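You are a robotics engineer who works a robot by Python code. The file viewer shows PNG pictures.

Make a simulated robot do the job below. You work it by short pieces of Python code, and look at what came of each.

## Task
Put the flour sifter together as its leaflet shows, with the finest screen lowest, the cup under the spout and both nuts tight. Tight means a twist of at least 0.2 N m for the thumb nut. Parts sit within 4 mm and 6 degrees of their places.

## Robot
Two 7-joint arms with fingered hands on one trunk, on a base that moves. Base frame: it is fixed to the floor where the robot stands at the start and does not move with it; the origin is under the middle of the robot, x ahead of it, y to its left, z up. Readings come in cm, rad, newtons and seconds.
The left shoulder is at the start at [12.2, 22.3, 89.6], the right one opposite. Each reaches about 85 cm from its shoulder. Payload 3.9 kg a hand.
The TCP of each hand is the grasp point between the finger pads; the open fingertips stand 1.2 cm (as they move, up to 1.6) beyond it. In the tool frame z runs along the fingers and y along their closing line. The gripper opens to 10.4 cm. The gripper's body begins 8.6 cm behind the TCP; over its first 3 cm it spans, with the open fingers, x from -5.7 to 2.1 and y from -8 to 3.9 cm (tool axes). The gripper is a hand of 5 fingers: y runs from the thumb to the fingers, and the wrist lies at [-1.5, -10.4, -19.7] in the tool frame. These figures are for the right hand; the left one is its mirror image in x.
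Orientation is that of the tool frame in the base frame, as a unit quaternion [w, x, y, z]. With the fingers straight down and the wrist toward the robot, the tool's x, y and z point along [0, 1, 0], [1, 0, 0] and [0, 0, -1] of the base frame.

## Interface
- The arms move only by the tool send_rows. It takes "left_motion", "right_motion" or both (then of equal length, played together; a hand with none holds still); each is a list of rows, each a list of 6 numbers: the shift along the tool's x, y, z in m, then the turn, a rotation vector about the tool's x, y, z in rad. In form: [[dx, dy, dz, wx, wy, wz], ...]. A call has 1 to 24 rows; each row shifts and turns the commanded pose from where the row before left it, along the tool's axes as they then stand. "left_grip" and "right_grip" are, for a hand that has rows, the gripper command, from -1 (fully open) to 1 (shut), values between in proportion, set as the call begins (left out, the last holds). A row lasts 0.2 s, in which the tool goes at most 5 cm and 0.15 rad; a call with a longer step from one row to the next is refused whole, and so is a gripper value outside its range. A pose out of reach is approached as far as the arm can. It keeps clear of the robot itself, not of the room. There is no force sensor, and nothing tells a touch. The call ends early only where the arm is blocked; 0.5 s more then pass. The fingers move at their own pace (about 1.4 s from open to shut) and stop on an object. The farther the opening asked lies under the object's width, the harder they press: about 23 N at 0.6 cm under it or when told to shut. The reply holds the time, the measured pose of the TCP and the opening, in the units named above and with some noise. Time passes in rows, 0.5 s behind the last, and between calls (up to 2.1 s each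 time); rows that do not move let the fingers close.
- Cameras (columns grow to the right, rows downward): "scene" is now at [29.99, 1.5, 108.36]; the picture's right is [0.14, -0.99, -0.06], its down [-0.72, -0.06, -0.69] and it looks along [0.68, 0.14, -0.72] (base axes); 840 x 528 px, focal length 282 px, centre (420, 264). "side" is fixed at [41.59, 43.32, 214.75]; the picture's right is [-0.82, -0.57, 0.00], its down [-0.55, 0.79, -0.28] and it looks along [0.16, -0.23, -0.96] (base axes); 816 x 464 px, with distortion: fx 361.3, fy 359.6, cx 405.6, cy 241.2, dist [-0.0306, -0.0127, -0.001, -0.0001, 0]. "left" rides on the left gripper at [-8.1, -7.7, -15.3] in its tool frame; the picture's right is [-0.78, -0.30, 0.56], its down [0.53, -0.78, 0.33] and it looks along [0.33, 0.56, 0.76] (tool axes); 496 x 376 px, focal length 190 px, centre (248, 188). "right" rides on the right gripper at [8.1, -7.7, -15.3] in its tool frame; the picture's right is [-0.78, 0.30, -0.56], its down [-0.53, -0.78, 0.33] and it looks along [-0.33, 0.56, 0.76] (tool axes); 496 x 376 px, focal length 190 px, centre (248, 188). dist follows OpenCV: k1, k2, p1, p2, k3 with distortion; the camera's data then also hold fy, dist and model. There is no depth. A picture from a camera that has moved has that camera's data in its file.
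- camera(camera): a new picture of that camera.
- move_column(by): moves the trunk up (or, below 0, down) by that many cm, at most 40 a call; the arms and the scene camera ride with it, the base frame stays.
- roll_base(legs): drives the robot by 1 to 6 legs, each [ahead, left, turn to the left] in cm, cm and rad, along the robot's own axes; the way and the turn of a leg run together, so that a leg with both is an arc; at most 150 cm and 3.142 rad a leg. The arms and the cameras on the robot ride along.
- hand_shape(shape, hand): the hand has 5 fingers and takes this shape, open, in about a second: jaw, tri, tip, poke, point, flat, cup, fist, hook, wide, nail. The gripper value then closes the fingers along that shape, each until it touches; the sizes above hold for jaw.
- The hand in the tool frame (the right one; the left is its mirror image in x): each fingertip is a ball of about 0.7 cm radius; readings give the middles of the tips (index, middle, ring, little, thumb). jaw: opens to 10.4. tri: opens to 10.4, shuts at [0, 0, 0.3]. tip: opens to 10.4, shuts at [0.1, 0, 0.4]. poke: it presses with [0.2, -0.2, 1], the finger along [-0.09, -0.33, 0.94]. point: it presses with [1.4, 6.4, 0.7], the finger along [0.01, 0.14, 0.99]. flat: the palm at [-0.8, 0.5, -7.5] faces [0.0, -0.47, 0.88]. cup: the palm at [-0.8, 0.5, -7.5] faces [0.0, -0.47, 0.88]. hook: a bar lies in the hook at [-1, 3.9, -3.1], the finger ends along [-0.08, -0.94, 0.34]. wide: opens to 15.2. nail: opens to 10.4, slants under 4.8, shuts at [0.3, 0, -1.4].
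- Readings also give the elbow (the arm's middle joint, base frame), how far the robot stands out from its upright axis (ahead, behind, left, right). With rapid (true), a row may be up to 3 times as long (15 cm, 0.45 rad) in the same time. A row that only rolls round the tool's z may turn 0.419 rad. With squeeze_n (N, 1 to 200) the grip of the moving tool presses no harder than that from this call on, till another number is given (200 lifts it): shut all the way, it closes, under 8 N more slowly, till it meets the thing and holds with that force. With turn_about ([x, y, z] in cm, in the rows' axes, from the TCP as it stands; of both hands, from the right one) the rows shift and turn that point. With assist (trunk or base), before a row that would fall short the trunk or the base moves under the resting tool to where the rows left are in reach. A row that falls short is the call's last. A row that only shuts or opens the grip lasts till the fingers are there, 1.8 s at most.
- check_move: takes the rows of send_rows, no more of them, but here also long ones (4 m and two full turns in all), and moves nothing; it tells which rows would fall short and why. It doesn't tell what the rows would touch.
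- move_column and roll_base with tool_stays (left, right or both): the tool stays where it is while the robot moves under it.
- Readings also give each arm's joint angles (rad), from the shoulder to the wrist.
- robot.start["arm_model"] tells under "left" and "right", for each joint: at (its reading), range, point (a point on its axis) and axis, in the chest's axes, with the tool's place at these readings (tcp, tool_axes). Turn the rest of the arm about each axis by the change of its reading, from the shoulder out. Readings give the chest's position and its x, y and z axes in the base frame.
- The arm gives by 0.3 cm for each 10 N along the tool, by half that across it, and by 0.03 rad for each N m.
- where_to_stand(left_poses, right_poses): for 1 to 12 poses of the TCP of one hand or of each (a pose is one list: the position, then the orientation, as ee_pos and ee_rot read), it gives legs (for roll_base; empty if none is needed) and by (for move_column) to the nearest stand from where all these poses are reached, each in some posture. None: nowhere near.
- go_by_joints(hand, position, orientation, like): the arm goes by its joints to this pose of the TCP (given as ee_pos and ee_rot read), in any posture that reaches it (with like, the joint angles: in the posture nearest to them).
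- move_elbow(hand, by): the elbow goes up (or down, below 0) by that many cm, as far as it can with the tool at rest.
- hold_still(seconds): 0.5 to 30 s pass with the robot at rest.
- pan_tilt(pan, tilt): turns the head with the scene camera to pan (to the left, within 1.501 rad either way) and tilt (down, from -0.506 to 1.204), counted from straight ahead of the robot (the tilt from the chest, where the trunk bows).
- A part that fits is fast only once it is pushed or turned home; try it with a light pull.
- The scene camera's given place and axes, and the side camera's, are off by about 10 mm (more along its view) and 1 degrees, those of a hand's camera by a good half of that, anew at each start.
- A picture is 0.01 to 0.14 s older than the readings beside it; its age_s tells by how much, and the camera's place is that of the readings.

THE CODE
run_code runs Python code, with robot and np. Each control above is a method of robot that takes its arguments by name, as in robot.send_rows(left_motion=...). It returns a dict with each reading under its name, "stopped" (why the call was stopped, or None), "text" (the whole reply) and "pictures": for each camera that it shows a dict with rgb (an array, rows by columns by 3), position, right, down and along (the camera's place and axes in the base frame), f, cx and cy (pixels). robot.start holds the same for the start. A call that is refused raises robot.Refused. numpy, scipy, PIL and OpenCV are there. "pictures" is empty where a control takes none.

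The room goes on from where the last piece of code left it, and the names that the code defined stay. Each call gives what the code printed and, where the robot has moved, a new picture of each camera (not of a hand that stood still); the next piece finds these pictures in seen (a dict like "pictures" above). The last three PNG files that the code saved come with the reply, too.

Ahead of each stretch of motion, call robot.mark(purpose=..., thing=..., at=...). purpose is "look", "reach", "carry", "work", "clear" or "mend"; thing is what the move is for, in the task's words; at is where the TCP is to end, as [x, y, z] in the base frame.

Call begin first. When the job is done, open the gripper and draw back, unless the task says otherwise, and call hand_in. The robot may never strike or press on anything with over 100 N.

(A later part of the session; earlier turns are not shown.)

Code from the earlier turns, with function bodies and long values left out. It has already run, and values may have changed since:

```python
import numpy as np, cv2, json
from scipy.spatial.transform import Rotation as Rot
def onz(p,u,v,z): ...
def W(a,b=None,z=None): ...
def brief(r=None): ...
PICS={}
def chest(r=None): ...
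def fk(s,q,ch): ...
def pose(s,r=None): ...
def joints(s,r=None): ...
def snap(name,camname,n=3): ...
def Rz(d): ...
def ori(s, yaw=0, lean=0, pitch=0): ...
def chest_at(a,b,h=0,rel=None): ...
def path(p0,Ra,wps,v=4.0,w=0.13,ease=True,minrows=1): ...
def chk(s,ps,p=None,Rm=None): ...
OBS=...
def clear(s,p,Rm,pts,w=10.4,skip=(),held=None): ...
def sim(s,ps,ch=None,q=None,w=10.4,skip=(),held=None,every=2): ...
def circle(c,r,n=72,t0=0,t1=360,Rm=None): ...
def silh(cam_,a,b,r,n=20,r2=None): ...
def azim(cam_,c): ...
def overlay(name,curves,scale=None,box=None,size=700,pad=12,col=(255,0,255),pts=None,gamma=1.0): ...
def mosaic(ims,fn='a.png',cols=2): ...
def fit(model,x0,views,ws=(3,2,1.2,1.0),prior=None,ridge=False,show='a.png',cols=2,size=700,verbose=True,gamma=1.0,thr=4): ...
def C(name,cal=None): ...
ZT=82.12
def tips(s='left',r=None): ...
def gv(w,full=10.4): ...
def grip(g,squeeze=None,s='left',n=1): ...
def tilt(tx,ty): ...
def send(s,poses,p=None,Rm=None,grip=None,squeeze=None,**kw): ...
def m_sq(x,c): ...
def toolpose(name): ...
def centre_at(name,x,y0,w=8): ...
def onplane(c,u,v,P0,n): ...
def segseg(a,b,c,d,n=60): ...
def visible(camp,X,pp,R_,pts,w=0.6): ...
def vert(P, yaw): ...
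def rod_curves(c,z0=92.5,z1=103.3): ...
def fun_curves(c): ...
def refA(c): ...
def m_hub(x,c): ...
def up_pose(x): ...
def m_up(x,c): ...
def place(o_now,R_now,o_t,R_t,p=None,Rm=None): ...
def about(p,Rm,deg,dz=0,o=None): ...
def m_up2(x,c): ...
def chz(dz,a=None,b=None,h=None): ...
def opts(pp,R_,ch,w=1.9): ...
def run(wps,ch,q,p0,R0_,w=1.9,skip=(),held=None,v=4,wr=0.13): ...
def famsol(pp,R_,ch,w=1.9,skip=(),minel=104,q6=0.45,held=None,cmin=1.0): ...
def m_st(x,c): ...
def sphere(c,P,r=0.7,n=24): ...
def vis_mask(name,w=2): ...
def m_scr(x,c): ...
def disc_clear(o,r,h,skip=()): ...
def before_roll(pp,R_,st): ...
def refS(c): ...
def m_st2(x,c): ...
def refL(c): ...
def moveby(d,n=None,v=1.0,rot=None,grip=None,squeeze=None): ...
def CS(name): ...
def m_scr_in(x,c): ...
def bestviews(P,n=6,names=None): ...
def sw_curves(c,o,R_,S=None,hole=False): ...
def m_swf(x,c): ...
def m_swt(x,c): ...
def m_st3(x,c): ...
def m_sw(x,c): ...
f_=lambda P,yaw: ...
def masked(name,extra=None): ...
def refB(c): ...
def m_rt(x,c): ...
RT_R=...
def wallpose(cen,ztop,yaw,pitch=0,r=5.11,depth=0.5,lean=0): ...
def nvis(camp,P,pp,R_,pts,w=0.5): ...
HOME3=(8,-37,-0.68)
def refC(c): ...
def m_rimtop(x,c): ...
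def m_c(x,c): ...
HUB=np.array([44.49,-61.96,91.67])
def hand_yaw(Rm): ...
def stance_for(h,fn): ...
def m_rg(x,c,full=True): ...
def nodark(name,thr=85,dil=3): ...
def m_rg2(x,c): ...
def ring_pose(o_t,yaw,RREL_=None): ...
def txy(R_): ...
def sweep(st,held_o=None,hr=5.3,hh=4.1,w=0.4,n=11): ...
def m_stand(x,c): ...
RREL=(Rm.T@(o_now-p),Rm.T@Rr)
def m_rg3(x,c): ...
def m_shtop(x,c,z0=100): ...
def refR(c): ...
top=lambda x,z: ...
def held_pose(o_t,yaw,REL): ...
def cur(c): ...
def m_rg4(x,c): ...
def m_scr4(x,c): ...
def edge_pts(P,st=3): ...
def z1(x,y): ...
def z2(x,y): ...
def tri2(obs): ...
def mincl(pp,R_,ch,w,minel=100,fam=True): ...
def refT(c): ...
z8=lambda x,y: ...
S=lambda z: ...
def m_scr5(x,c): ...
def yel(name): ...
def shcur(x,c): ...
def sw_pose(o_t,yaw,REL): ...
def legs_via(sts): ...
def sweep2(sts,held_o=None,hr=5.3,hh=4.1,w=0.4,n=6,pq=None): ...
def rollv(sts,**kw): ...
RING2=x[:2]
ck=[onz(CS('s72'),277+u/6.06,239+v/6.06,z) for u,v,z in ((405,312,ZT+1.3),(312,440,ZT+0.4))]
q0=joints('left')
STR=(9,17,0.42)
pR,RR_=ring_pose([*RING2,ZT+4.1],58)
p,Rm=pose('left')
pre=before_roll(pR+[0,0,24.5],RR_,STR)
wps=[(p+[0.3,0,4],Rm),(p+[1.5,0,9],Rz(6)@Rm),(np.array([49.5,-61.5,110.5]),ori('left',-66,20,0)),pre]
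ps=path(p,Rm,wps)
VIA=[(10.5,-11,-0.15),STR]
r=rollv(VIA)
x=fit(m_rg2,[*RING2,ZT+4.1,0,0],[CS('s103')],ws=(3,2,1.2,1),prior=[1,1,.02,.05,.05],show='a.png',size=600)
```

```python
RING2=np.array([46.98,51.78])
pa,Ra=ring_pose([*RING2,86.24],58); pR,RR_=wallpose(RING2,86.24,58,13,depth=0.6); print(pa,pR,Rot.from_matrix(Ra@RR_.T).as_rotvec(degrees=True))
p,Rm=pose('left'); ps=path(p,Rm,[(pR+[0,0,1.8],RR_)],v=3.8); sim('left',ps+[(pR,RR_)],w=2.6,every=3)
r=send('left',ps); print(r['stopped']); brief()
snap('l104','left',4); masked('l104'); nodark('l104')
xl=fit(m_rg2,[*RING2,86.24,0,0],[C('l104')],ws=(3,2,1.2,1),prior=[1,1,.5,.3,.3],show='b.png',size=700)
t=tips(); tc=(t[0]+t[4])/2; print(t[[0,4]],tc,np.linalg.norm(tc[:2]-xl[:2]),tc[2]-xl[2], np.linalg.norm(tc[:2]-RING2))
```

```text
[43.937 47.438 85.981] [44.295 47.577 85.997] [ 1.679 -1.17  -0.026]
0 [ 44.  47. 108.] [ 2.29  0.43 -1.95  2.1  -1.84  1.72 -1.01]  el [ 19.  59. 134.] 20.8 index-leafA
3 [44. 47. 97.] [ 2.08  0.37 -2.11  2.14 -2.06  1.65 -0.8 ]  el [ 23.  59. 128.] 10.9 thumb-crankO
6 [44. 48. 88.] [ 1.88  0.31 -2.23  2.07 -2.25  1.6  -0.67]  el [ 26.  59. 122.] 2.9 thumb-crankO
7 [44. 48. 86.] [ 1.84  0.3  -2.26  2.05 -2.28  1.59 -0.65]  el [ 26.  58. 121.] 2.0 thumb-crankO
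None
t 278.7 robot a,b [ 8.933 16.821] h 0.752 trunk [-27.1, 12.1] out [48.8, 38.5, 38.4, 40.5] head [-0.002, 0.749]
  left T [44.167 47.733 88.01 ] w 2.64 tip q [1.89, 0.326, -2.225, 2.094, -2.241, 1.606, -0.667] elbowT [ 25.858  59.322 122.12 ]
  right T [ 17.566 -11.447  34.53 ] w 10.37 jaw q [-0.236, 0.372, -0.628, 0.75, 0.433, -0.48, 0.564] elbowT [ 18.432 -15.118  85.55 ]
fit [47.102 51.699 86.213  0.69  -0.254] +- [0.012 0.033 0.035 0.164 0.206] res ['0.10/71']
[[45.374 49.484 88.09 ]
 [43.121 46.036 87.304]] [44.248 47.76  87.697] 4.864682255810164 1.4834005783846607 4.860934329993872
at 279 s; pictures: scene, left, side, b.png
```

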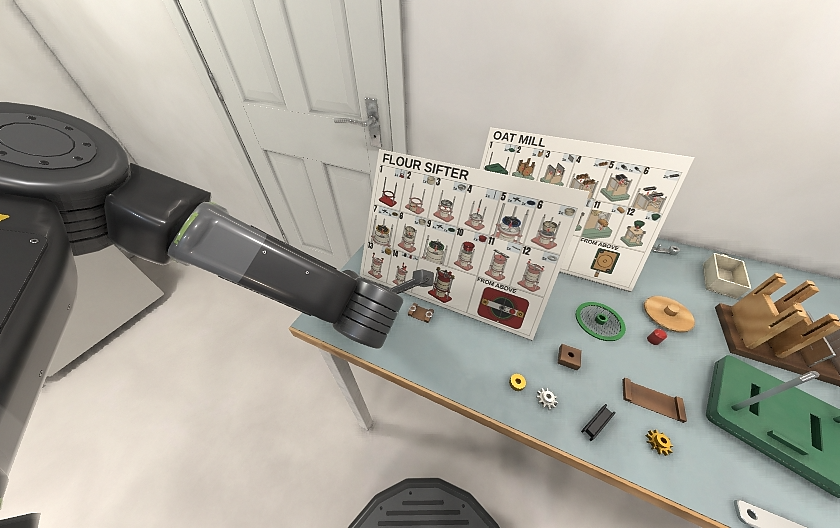

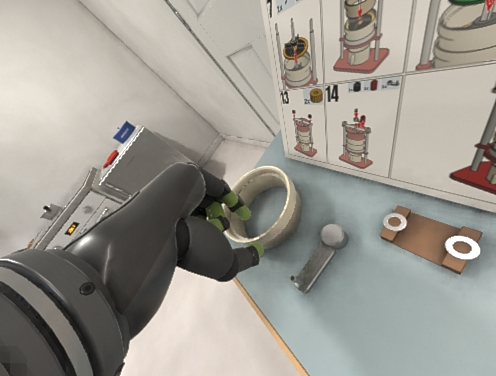

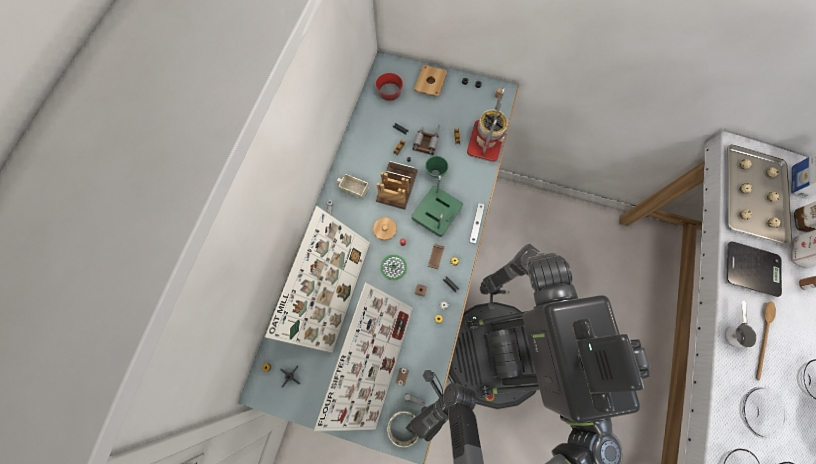

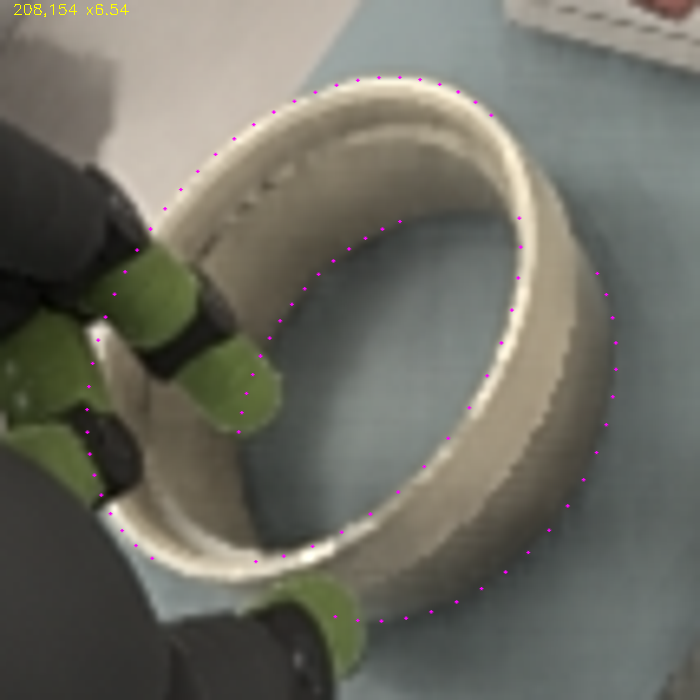

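```python
p,Rm=pose('left'); d=np.array([-0.02,-0.05,0])
r=send('left',[(p+d+[0,0,-1.2],Rm),(p+d+[0,0,-2.05],Rm)]); t=tips(); print((t[0]+t[4])/2)
r=grip(1,squeeze=15); t=tips(); print((t[0]+t[4])/2)
robot.mark(purpose='carry',thing='ring',at=W(39.2,-62.9,99.4).tolist())
p,Rm=pose('left')
r=send('left',[(p,Rm),(p,Rm),(p+[0,0,0.6],Rm),(p+[0,0,1.8],Rm),(p+[0,0,3.4],Rm)]); print(r['stopped']); brief()
snap('l105','left',4); nodark('l105')
p,Rm=pose('left'); o=p+Rm@RREL[0]; print(o,txy(Rm@RREL[1]))
xl=fit(m_rg2,np.r_[o,txy(Rm@RREL[1])],[C('l105')],ws=(4,3,2,1.2,1),prior=[1,1,1,8,8],show='a.png',size=700)
```

```text
[44.305 47.677 85.457]
width 0.03 [[-0.13, 0.56, 0.39], [0.77, -0.28, -5.21], [2.47, -0.74, -6.02], [3.64, -0.73, -6.59], [-0.02, -0.77, 0.34]]
[44.269 47.605 85.421]
None
t 282.9 robot a,b [ 8.933 16.821] h 0.752 trunk [-27.1, 12.1] out [47.7, 38.5, 38.5, 40.5] head [-0.002, 0.749]
  left T [44.097 47.556 89.03 ] w 0.03 tip q [1.911, 0.332, -2.204, 2.105, -2.215, 1.616, -0.682] elbowT [ 25.731  59.163 122.98 ]
  right T [ 17.572 -11.428  34.52 ] w 10.37 jaw q [-0.236, 0.372, -0.628, 0.749, 0.433, -0.48, 0.564] elbowT [ 18.432 -15.118  85.55 ]
[47.135 51.909 89.063] [np.float64(-2.0211171301839994), np.float64(1.3691812035939548)]
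fit [47.679 51.339 88.902 -3.768  4.449] +- [0.011 0.023 0.027 0.097 0.21 ] res ['0.14/118']
at 283 s; pictures: scene, left, side, a.png
```

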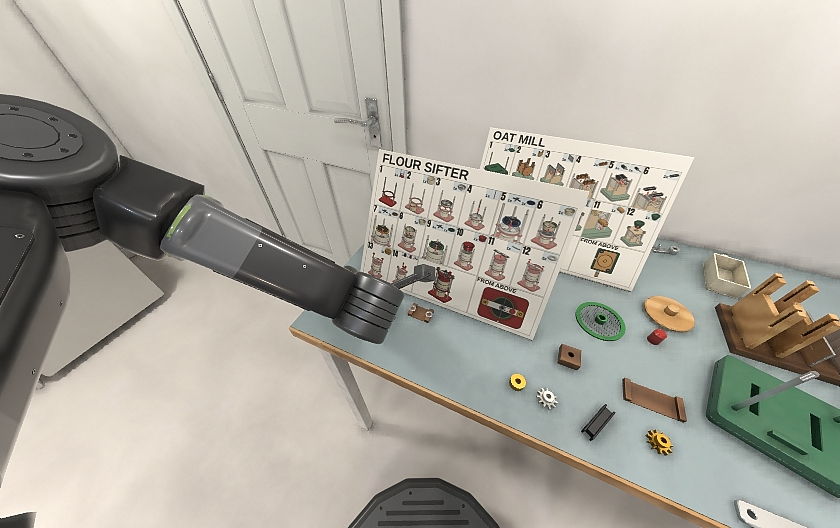

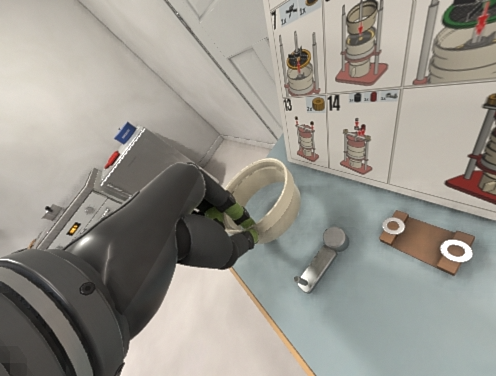

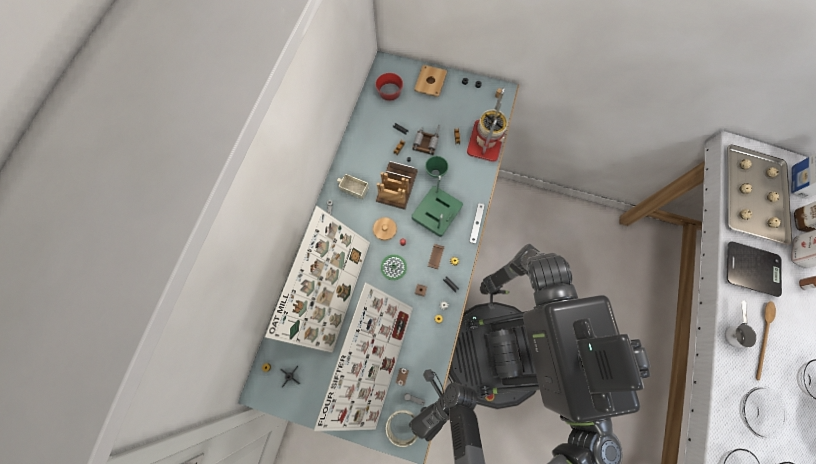

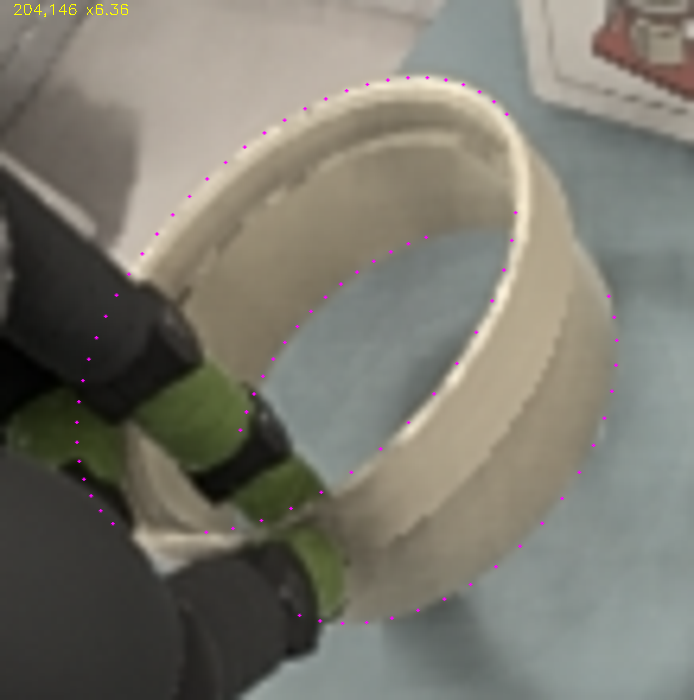

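```python
p,Rm=pose('left'); RREL2=(Rm.T@(xl[:3]-p),Rm.T@tilt(xl[3],xl[4]))
for st,yw in [(HOME3,12),(HOME3,2),((6,-37,-0.68),2),((8,-37,-0.6),2),((5,-36,-0.6),0),((8,-37,-0.68),-6)]:
    pp,R_=ring_pose([44.45,-61.9,113.6],yw,RREL2); pb,Rb=before_roll(pp,R_,st)
    q1,_,s1=run([(p+[0,0,4],Rm),(pb,Rb)],chest(),joints('left'),p,Rm,w=0.4,v=3,wr=0.07)
    q2,_,s2=run([ring_pose([44.45,-61.9,99.6],yw,RREL2)],chest_at(*st),q1,pp,R_,w=0.4)
    print(st,yw,pb.round(0),round(hand_yaw(Rb)),'\n  ',s1,'\n  ',s2)
```

```text
(8, -37, -0.68) 12 [ 45.  34. 113.] 76 
   n11 err0.000 mg0.00(j6) q6 1.62..2.01 dq0.09 cl 5.8 thumb-crankO qend [ 2.35 -0.06 -1.8   1.72 -1.48  2.01 -0.71] el [ 26.  45. 137.] 
   n5 err0.000 mg0.02(j6) q6 1.87..1.99 dq0.07 cl 1.6 thumb-ring1 qend [ 2.12 -0.16 -1.99  1.81 -1.6   1.87 -0.44] el [ 42. -44. 130.]
(8, -37, -0.68) 2 [ 44.  34. 113.] 66 
   n11 err0.000 mg0.04(j6) q6 1.62..1.97 dq0.07 cl 5.8 thumb-crankO qend [ 2.33  0.03 -1.74  1.87 -1.58  1.97 -0.79] el [ 25.  48. 136.] 
   n5 err0.000 mg0.06(j6) q6 1.86..1.95 dq0.08 cl 1.6 thumb-ring1 qend [ 2.1  -0.08 -1.95  1.96 -1.74  1.86 -0.5 ] el [ 44. -43. 130.]
(6, -37, -0.68) 2 [ 45.  36. 113.] 66 
   n11 err0.000 mg0.06(j6) q6 1.62..1.94 dq0.07 cl 5.7 thumb-crankO qend [ 2.33  0.07 -1.77  1.87 -1.62  1.94 -0.83] el [ 24.  49. 136.] 
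   n5 err0.000 mg0.08(j6) q6 1.84..1.93 dq0.08 cl 1.6 thumb-ring1 qend [ 2.1  -0.03 -1.97  1.96 -1.78  1.84 -0.54] el [ 43. -42. 129.]
(8, -37, -0.6) 2 [ 46.  31. 113.] 61 
   n11 err0.000 mg0.07(j6) q6 1.62..1.93 dq0.09 cl 5.9 thumb-crankO qend [ 2.33 -0.03 -1.72  1.82 -1.61  1.93 -0.83] el [ 26.  46. 136.] 
   n5 err0.000 mg0.09(j6) q6 1.83..1.92 dq0.08 cl 1.6 thumb-ring1 qend [ 2.11 -0.15 -1.94  1.91 -1.76  1.83 -0.55] el [ 43. -41. 130.]
(5, -36, -0.6) 0 [ 48.  34. 113.] 59 
   n11 err0.000 mg0.14(j6) q6 1.62..1.87 dq0.09 cl 5.8 thumb-crankO qend [ 2.32  0.02 -1.76  1.8  -1.69  1.87 -0.93] el [ 25.  48. 136.] 
   n5 err0.000 mg0.15(j6) q6 1.78..1.86 dq0.08 cl 1.6 thumb-ring1 qend [ 2.09 -0.08 -1.97  1.89 -1.85  1.78 -0.64] el [ 41. -39. 129.]
(8, -37, -0.68) -6 [ 44.  35. 113.] 58 
   n11 err0.000 mg0.12(j6) q6 1.62..1.88 dq0.06 cl 5.8 thumb-crankO qend [ 2.36  0.1  -1.73  1.98 -1.64  1.88 -0.86] el [ 23.  50. 137.] 
   n5 err0.000 mg0.14(j6) q6 1.80..1.87 dq0.08 cl 1.6 thumb-ring1 qend [ 2.13 -0.02 -1.96  2.07 -1.83  1.8  -0.55] el [ 45. -41. 130.]
at 283 s; pictures: none, as the robot has not moved
```

```python
ST3=(4.5,-36,-0.6); YR=6
pp,R_=ring_pose([44.45,-61.9,113.7],YR,RREL2); pb,Rb=before_roll(pp,R_,ST3)
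p,Rm=pose('left'); ps=path(p,Rm,[(p+[0,-0.5,4],Rm),(pb,Rb)],v=3,w=0.07); print(chk('left',ps))
print(min(disc_clear(k+R2@RREL2[0]-[0,0,4.1],5.3,4.1) for k,R2 in ps))
r=send('left',ps); print(r['stopped']); brief()
snap('l106','left',3); nodark('l106')
p,Rm=pose('left'); o=p+Rm@RREL2[0]; print(o,txy(Rm@RREL2[1]))
xl=fit(m_rg2,np.r_[o,txy(Rm@RREL2[1])],[C('l106')],ws=(3,2,1.2,1),prior=[1,1,1,8,8],show='a.png',size=500)
sweep2([ST3],RREL2[0],n=12)
```

```text
every row is in reach
(np.float64(3.6414079860181903), 'leafA')
None
t 285.7 robot a,b [ 8.933 16.821] h 0.752 trunk [-27.1, 12.1] out [45.2, 38.4, 27.8, 40.4] head [-0.002, 0.749]
  left T [ 48.579  33.525 113.28 ] w 0.03 tip q [2.297, -0.031, -1.77, 1.717, -1.662, 1.934, -0.887] elbowT [ 26.43   46.274 135.46 ]
  right T [ 17.553 -11.422  34.51 ] w 10.37 jaw q [-0.23, 0.367, -0.63, 0.738, 0.435, -0.475, 0.56] elbowT [ 18.406 -14.877  85.32 ]
[ 51.709  37.669 113.723] [np.float64(0.4993444211626187), np.float64(-0.15489722704981204)]
fit [ 51.687  37.596 113.524  -0.336   0.129] +- [0.011 0.027 0.027 0.088 0.2  ] res ['0.16/115']
(11,12,0.34) leg 54 tcp [ 52.  25. 113.] 16.4 index-leafA  held 8.2 leafA
(12,7,0.24) leg 57 tcp [ 54.  16. 113.] 14.0 index-leafA  held 5.6 leafA
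(13,2,0.15) leg 61 tcp [ 56.   7. 113.] 13.6 index-leafA  held 4.2 leafA
(14,-3,0.06) leg 65 tcp [ 57.  -2. 113.] 18.2 index-leafAs  held 9.0 leafAs
(14,-8,-0.04) leg 70 tcp [ 57. -11. 113.] 15.0 thumb-grodL  held 12.9 grodL
(13,-13,-0.13) leg 74 tcp [ 56. -20. 113.] 13.3 thumb-grodL  held 11.0 grodL
(13,-18,-0.23) leg 77 tcp [ 54. -29. 113.] 14.1 thumb-grodR  held 10.8 grodR
(11,-22,-0.32) leg 73 tcp [ 52. -37. 113.] 15.4 index-grodR  held 10.8 grodR
(9,-27,-0.41) leg 70 tcp [ 48. -46. 113.] 10.0 thumb-rodL  held 7.8 rodL
(7,-32,-0.51) leg 67 tcp [ 44. -54. 113.] 4.9 thumb-rodL  held 2.5 rodL
(4,-36,-0.60) leg 65 tcp [ 39. -61. 113.] 6.2 index-shaft  held 1.9 shaft
at 286 s; pictures: scene, left, side, a.png
```

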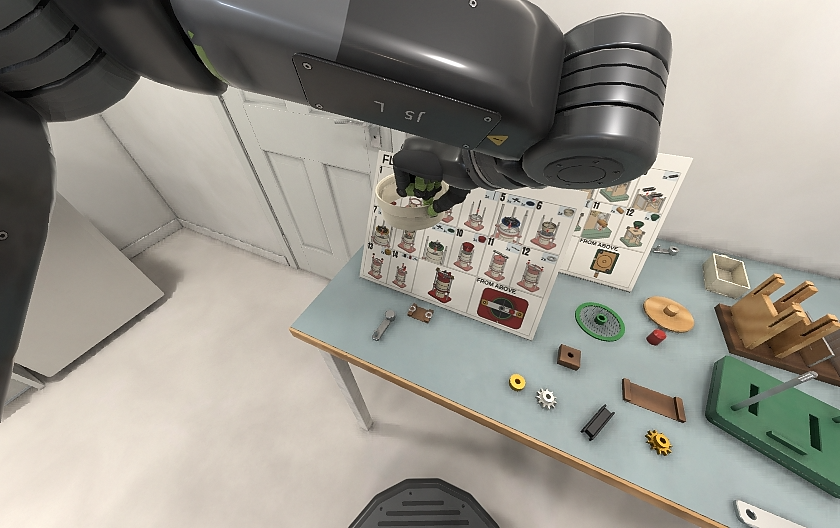

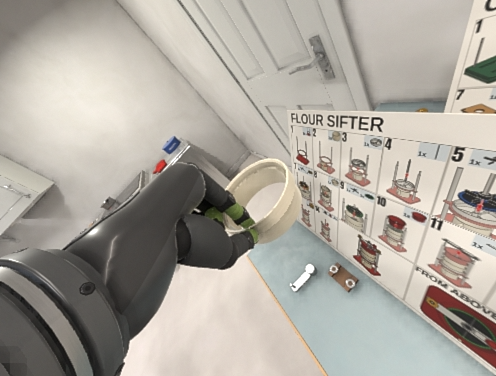

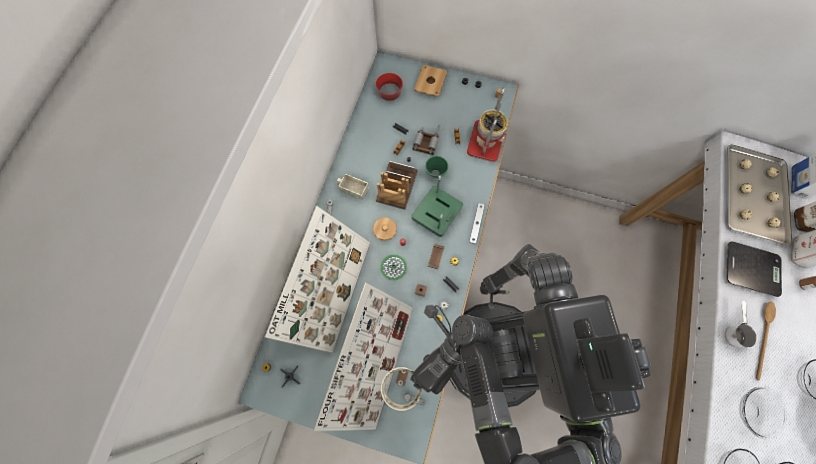

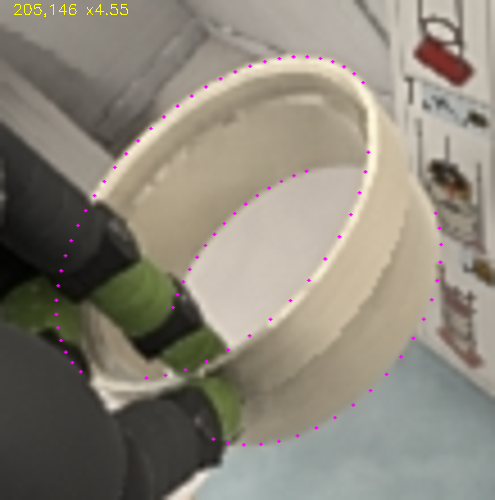

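```python
snap('s106','scene',5)
r=rollv([ST3]); print(r['stopped']); brief()
snap('s107','scene',5); snap('l107','left',3); nodark('l107')
xr1=fit(m_rg3,[44.4,-61.88,96.25,0,0],[CS('s107')],ws=(3,2,1.2,1),prior=[1,1,0.03,.5,.5],show='b.png',size=600)
nodark('s107')
p,Rm=pose('left'); o=p+Rm@RREL2[0]; Rr=Rm@RREL2[1]; print(o,txy(Rr))
xs=fit(m_rg2,np.r_[o,txy(Rr)],[CS('s107')],ws=(3,2,1.2,1),prior=[1,1,0.1,8,8],show='a.png',size=600)
xl=fit(m_rg2,np.r_[o,txy(Rr)],[C('l107')],ws=(3,2,1.2,1),prior=[1,1,1,8,8],show=None)
```

```text
None
t 289.0 robot a,b [  4.637 -34.927] h -0.264 trunk [-27.1, 12.0] out [45.2, 38.4, 27.5, 40.6] head [-0.002, 0.749]
  left T [ 39.726 -60.42  113.4  ] w 0.03 tip q [2.297, -0.024, -1.772, 1.723, -1.662, 1.932, -0.885] elbowT [ 39.162 -34.667 135.5  ]
  right T [-14.794 -57.489  34.34 ] w 10.37 jaw q [-0.234, 0.367, -0.628, 0.742, 0.429, -0.478, 0.565] elbowT [-17.443 -59.622  85.42 ]
fit [ 44.245 -61.761  96.229   0.404   1.992] +- [0.023 0.018 0.028 0.226 0.188] res ['0.24/137']
[ 44.895 -60.918 113.839] [np.float64(0.1444033897818481), np.float64(-0.457921656201177)]
fit [ 44.713 -60.988 113.837  -2.807   1.589] +- [0.082 0.049 0.074 0.358 0.233] res ['0.08/63']
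fit [ 44.786 -61.031 113.656  -0.28    0.729] +- [0.03  0.013 0.029 0.173 0.149] res ['0.16/102']
at 289 s; pictures: scene, right, left, side, b.png, a.png
```

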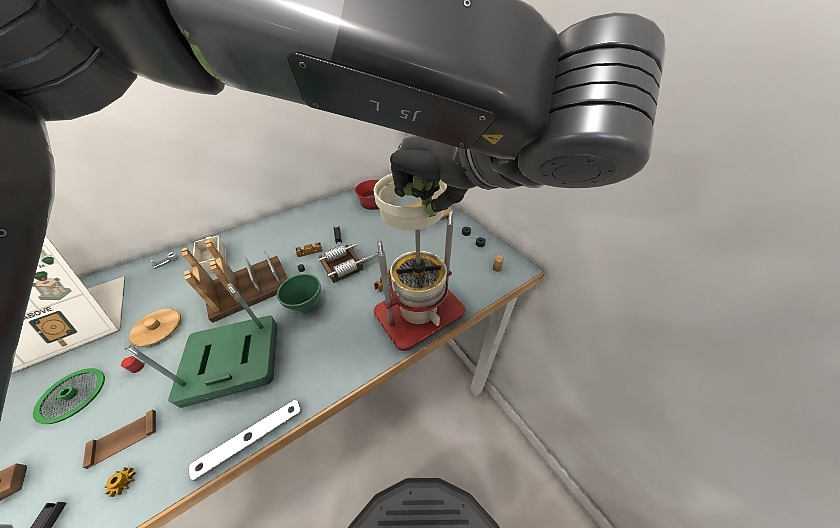

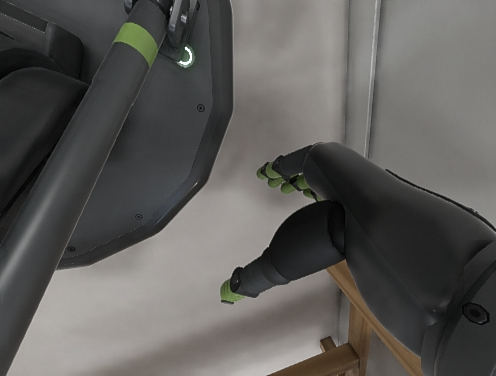

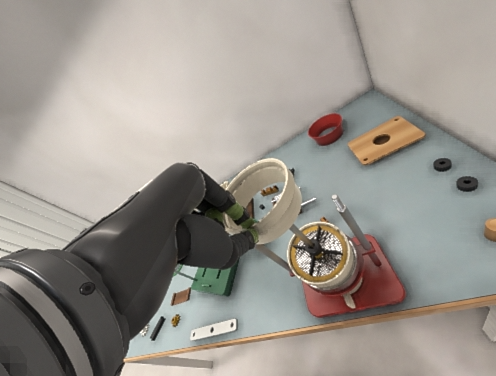

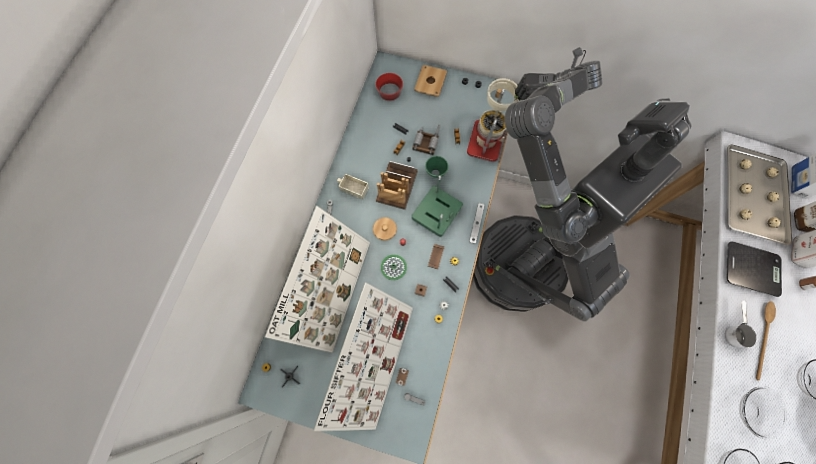

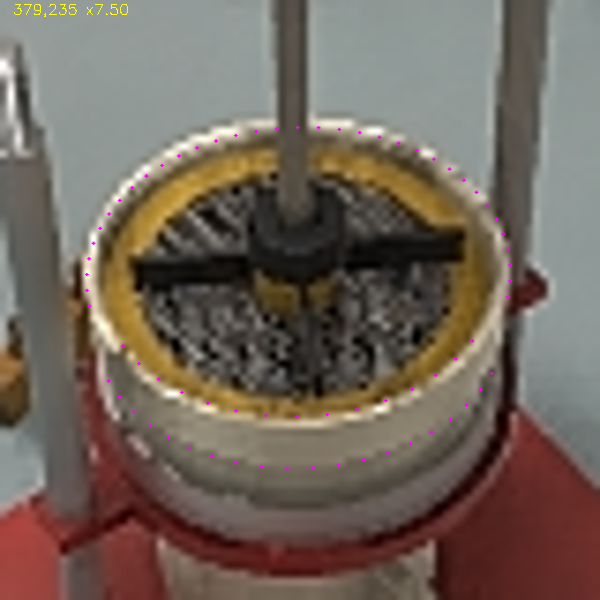

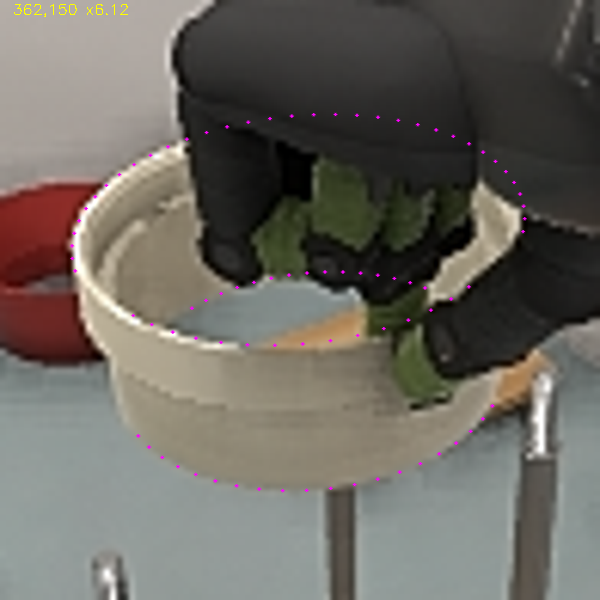

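```python
PICS['s107'].pop('mask',None); c=CS('s107')
xr1=fit(m_rg3,[44.42,-61.88,96.25,0,0],[c],ws=(1.0,0.8),prior=[1,1,0.02,.05,.05],show='b.png',size=600)
xy=fit(m_scr5,[44.45,-61.9,95.05,0,0],[yel('s107')],ws=(1.2,1),prior=[1,1,0.02,.1,.1],show=None)
d=fit(lambda x,c:[k+np.r_[x,0] for k in rod_curves(c,97,103)],[0,0],[c],ws=(2,1.2,1),prior=[1,1],show=None)
p,Rm=pose('left'); RREL2=(Rm.T@(np.array([44.78,-61.0,113.72])-p),Rm.T@tilt(-0.8,0.8)); yw=hand_yaw(Rm)
cen=np.array([44.42,-61.87])
ps=path(p,Rm,[ring_pose([*cen,111.3],yw,RREL2),ring_pose([*cen,101.6],yw,RREL2)],v=2.0,w=0.04); sim('left',ps,w=0.4,every=3); print(chk('left',ps))
```

```text
fit [ 44.364 -61.796  96.284  -0.027  -0.061] +- [0.016 0.013 0.019 0.049 0.048] res ['0.19/132']
fit [ 44.538 -61.867  95.04    0.06    0.094] +- [0.02  0.016 0.02  0.096 0.094] res ['0.18/88']
fit [-0.01   0.036] +- [0.034 0.022] res ['0.13/96']
0 [ 40. -61. 113.] [ 2.28 -0.05 -1.79  1.71 -1.67  1.92 -0.88]  el [ 38. -36. 135.] 5.5 index-shaft
3 [ 39. -61. 107.] [ 2.2  -0.09 -1.86  1.73 -1.72  1.9  -0.79]  el [ 39. -38. 133.] 3.1 index-shaft
6 [ 39. -61. 102.] [ 2.11 -0.13 -1.93  1.75 -1.77  1.86 -0.69]  el [ 39. -39. 130.] 2.3 index-shaft
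7 [ 39. -61. 101.] [ 2.1  -0.14 -1.94  1.76 -1.78  1.85 -0.67]  el [ 39. -40. 130.] 2.3 index-shaft
every row is in reach
at 289 s; pictures: scene, side, b.png
```

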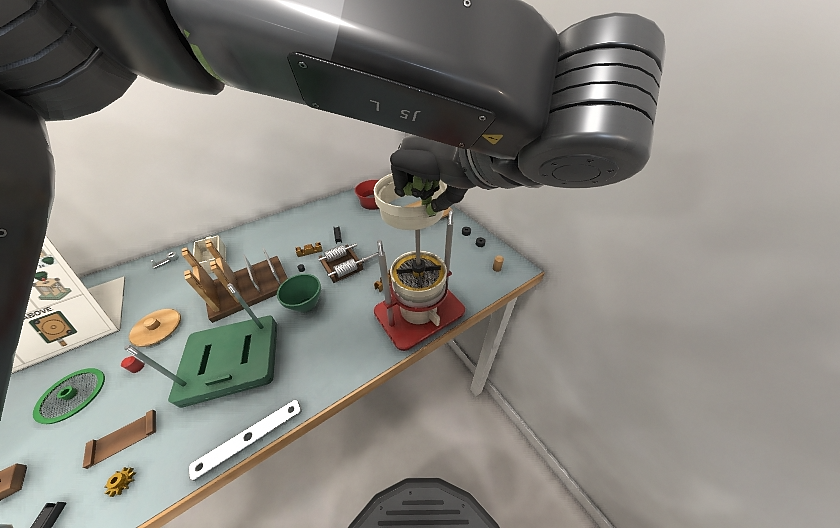

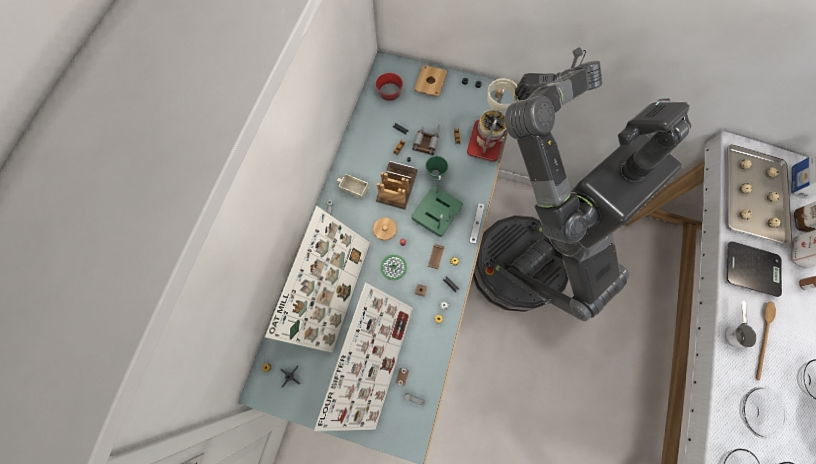

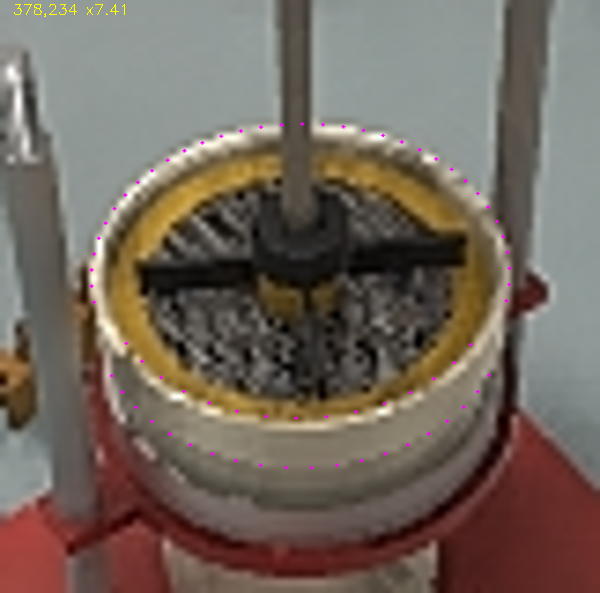

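```python
r=send('left',ps); print(r['stopped']); brief()
snap('s108','scene',5); snap('l108','left',3); nodark('l108',70,2); nodark('s108',70,2)
p,Rm=pose('left'); o=p+Rm@RREL2[0]; Rr=Rm@RREL2[1]; print(o,txy(Rr))
xs=fit(m_rg3,np.r_[o,txy(Rr)],[CS('s108')],ws=(2,1.2,1),prior=[1,1,0.05,1,1],show='a.png',size=800)
xl=fit(m_rg2,np.r_[o,txy(Rr)],[C('l108')],ws=(2,1.2,1),prior=[1,1,1,8,8],show='b.png',size=800)
```

```text
None
t 290.9 robot a,b [  4.684 -34.88 ] h -0.264 trunk [-27.1, 12.0] out [45.4, 38.5, 28.1, 40.7] head [-0.002, 0.749]
  left T [ 39.467 -61.293 101.29 ] w 0.03 tip q [1.991, -0.105, -1.838, 1.759, -1.878, 1.986, -0.705] elbowT [ 41.781 -39.405 126.14 ]
  right T [-14.709 -57.549  34.41 ] w 10.37 jaw q [-0.241, 0.375, -0.627, 0.764, 0.426, -0.487, 0.571] elbowT [-17.452 -60.062  85.22 ]
[ 44.52  -61.866 101.645] [np.float64(0.030327348551583286), np.float64(0.3083511637396078)]
fit [ 44.552 -61.721 101.642  -0.71   -0.146] +- [0.061 0.031 0.05  0.713 0.45 ] res ['0.16/49']
fit [ 44.277 -61.842 101.725   1.021   0.144] +- [0.029 0.02  0.031 0.187 0.206] res ['0.13/86']
at 291 s; pictures: scene, left, side, a.png, b.png
```

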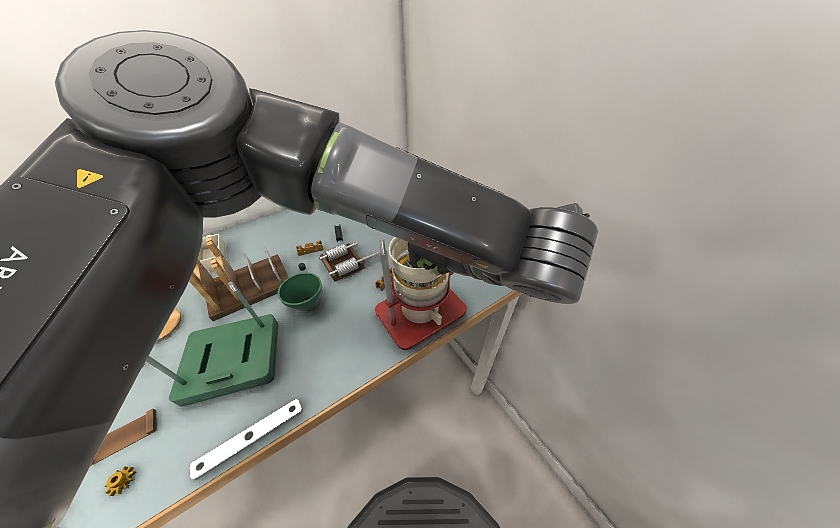

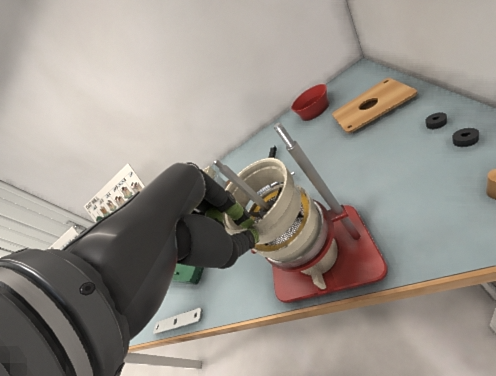

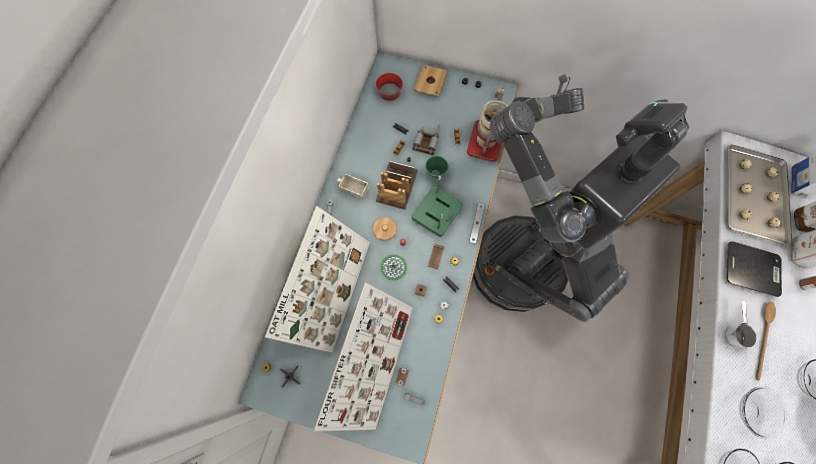

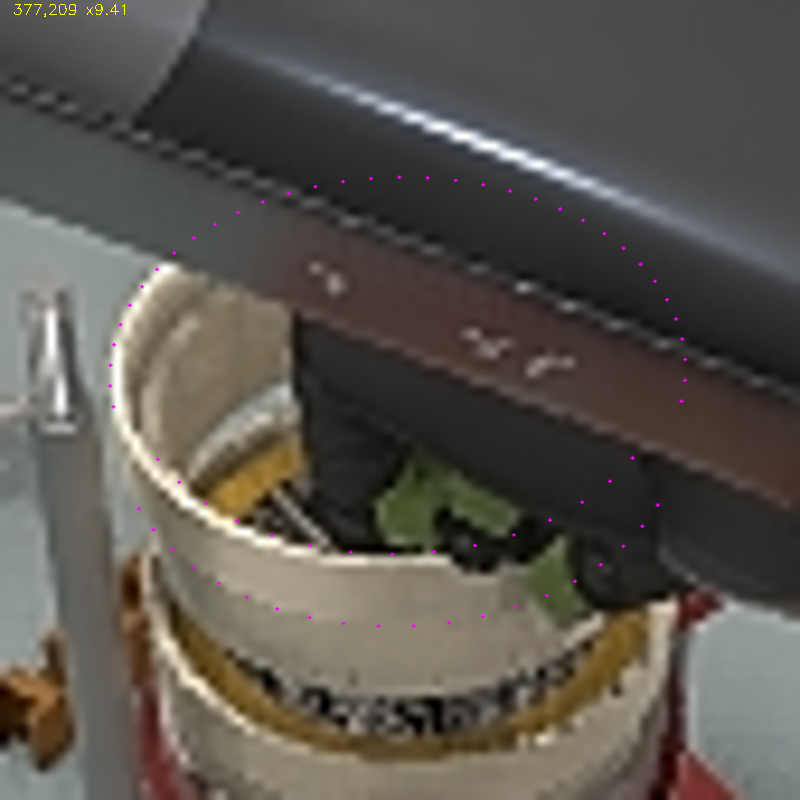

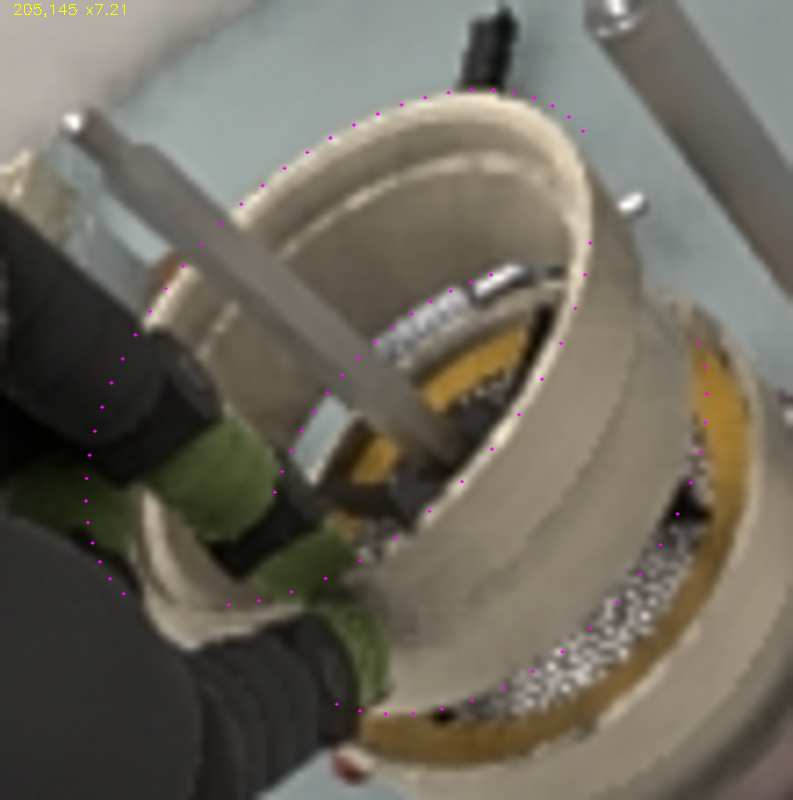

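```python
PICS['l108'].pop('mask'); masked('l108'); cl=C('l108')
xl=fit(m_rg2,[44.5,-61.6,101.7,0,0],[cl],ws=(4,3,2,1.2,1),prior=[1,1,1,2,2],show=None)
def m_near(x,c):
    o=x[:3]; az=azim(c,o); z=np.array([0,0,1.])
    return [circle(o,4.98,30,az-50,az+50),circle(o-1.5*z,5.3,30,az-50,az+50)]
def m_r1h(x,c):
    return [k+np.r_[x[:2]-[44.42,-61.87],x[2]-96.25] for k in m_near(np.array([44.42,-61.87,96.25]),c)+silh(c,np.r_[RT_R[:2],103.5],np.r_[RT_R[:2],97],0.59,14)+[circle([44.42,-61.87,95.41],4.0,20,azim(c,HUB)-50,azim(c,HUB)+50)]]
x1=fit(m_r1h,[44.45,-61.7,96.25],[cl],ws=(3,2,1.2,1),prior=[1,1,0.3],show=None)
PICS['s108'].pop('mask'); c=CS('s108')
def m_bot(x,c):
    o=x[:3]; az=azim(c,o); z=np.array([0,0,1.])
    return [circle(o-4.1*z,4.82,30,az-55,az+35),circle(o,5.3,20,az-125,az-85),circle(o,4.98,20,az-60,az)]
xb_=fit(m_bot,[44.5,-61.8,101.65],[c],ws=(2,1.2,1),prior=[1,1,0.03],show=None)
x1s=fit(m_near,[44.42,-61.85,96.25],[c],ws=(1.5,1),prior=[1,1,0.02],show=None)
d=fit(lambda x,c:[k+np.r_[x,0] for k in rod_curves(c,97,103)[:2]],[0,0],[c],ws=(2,1.2,1),prior=[.2,.2],show=None)
mosaic([overlay(c,m_bot(xb_,c)+m_near(x1s,c),size=800),overlay(cl,m_rg2(xl,cl)+m_r1h(x1,cl),size=800)],'a.png',2)
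```

```text
fit [ 44.382 -61.568 101.613  -0.642  -0.431] +- [0.037 0.015 0.034 0.207 0.14 ] res ['0.14/106']
fit [ 44.078 -61.719  96.4  ] +- [0.038 0.01  0.053] res ['0.29/98']
fit [ 44.581 -61.747 101.632] +- [0.029 0.017 0.029] res ['0.20/70']
fit [ 44.348 -61.798  96.248] +- [0.02  0.021 0.02 ] res ['0.20/59']
fit [-0.012  0.02 ] +- [0.171 0.075] res ['0.16/48']
at 291 s; pictures: a.png
```

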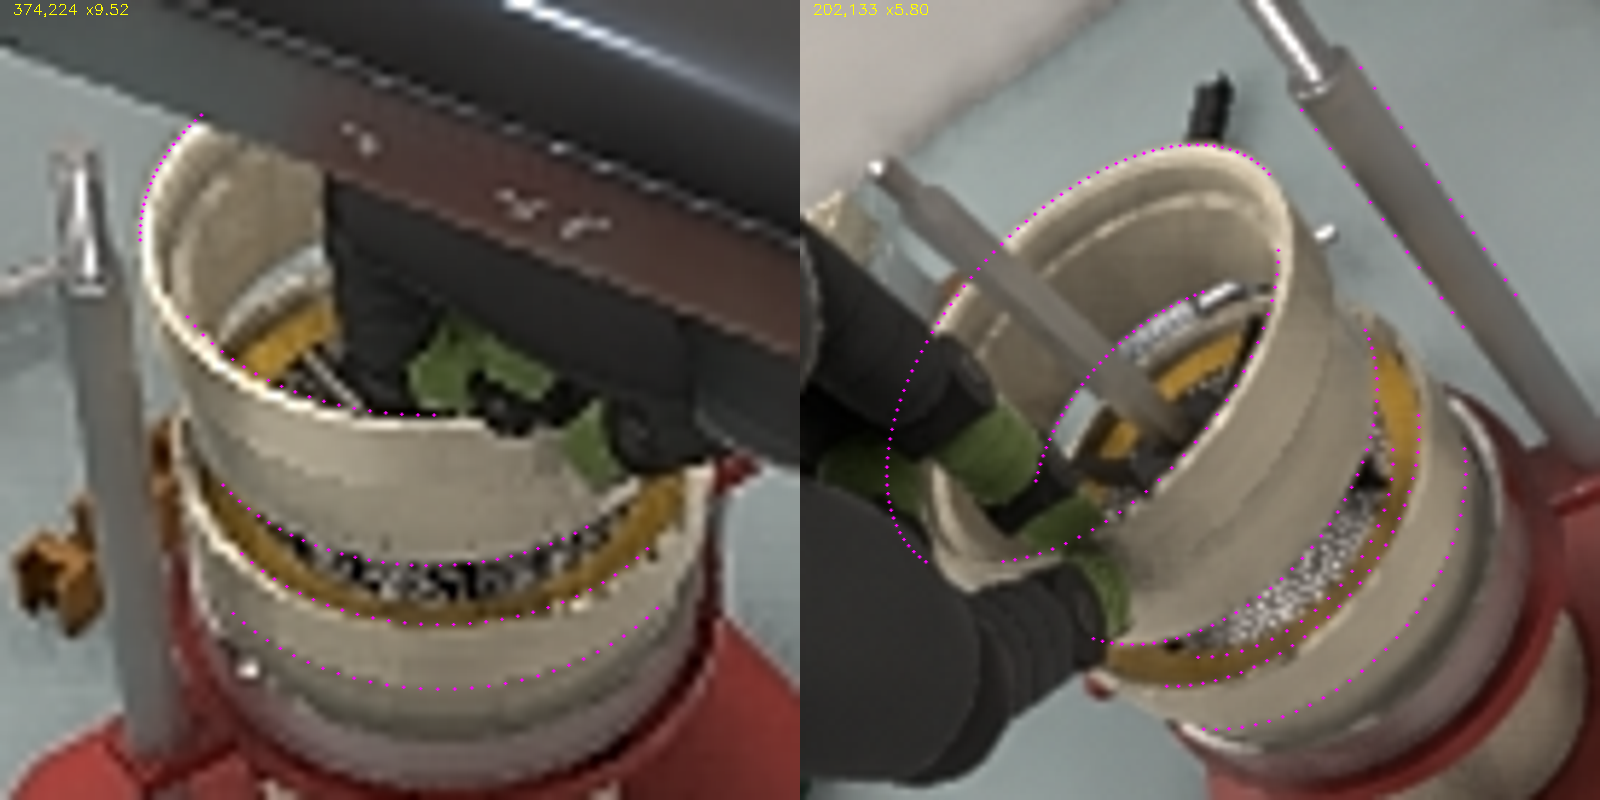

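```python
p,Rm=pose('left'); d=np.array([-0.18,-0.1,0])
ps=[(p+d+[0,0,z],Rm) for z in (-0.3,-0.8,-1.3,-1.7,-2.0)]
r=send('left',ps); print(r['stopped']); brief()
snap('s109','scene',5); snap('l109','left',3); masked('l109'); c=CS('s109')
p,Rm=pose('left'); o=p+Rm@RREL2[0]; print(o,txy(Rm@RREL2[1]))
def m_top(x,c):
    o=x[:3]; az=azim(c,o); z=np.array([0,0,1.])
    return [circle(o-1.5*z,5.3,30,az-55,az+20),circle(o,5.3,20,az-125,az-85),circle(o,4.98,20,az-60,az)]
xb_=fit(m_top,[44.4,-61.85,99.62],[c],ws=(1.5,1),prior=[.1,.1,0.5],show=None)
xl=fit(m_rg3,[44.3,-61.7,99.6,0,0],[C('l109')],ws=(3,2,1.2,1),prior=[1,1,1,3,3],show=None)
mosaic([overlay(c,m_top(xb_,c),size=800,pad=22),overlay(C('l109'),m_rg3(xl,C('l109')),size=800,pad=25)],'a.png',2)
```

```text
None
t 292.3 robot a,b [  4.684 -34.88 ] h -0.264 trunk [-27.1, 12.0] out [45.4, 38.4, 28.2, 40.4] head [-0.002, 0.749]
  left T [ 39.325 -61.341  99.18 ] w 0.03 tip q [1.915, -0.115, -1.85, 1.752, -1.941, 2.005, -0.682] elbowT [ 42.    -39.921 124.43 ]
  right T [-14.728 -57.542  34.41 ] w 10.37 jaw q [-0.23, 0.367, -0.63, 0.733, 0.436, -0.473, 0.559] elbowT [-17.272 -60.122  85.19 ]
[ 44.376 -61.907  99.564] [np.float64(-0.17804761898504298), np.float64(-0.0036717222554107838)]
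fit [ 44.428 -61.78   99.618] +- [0.081 0.04  0.097] res ['0.20/63']
fit [ 44.59  -61.616  99.348   0.077  -1.91 ] +- [0.089 0.026 0.073 0.259 0.268] res ['0.13/83']
at 292 s; pictures: scene, left, side, a.png
```

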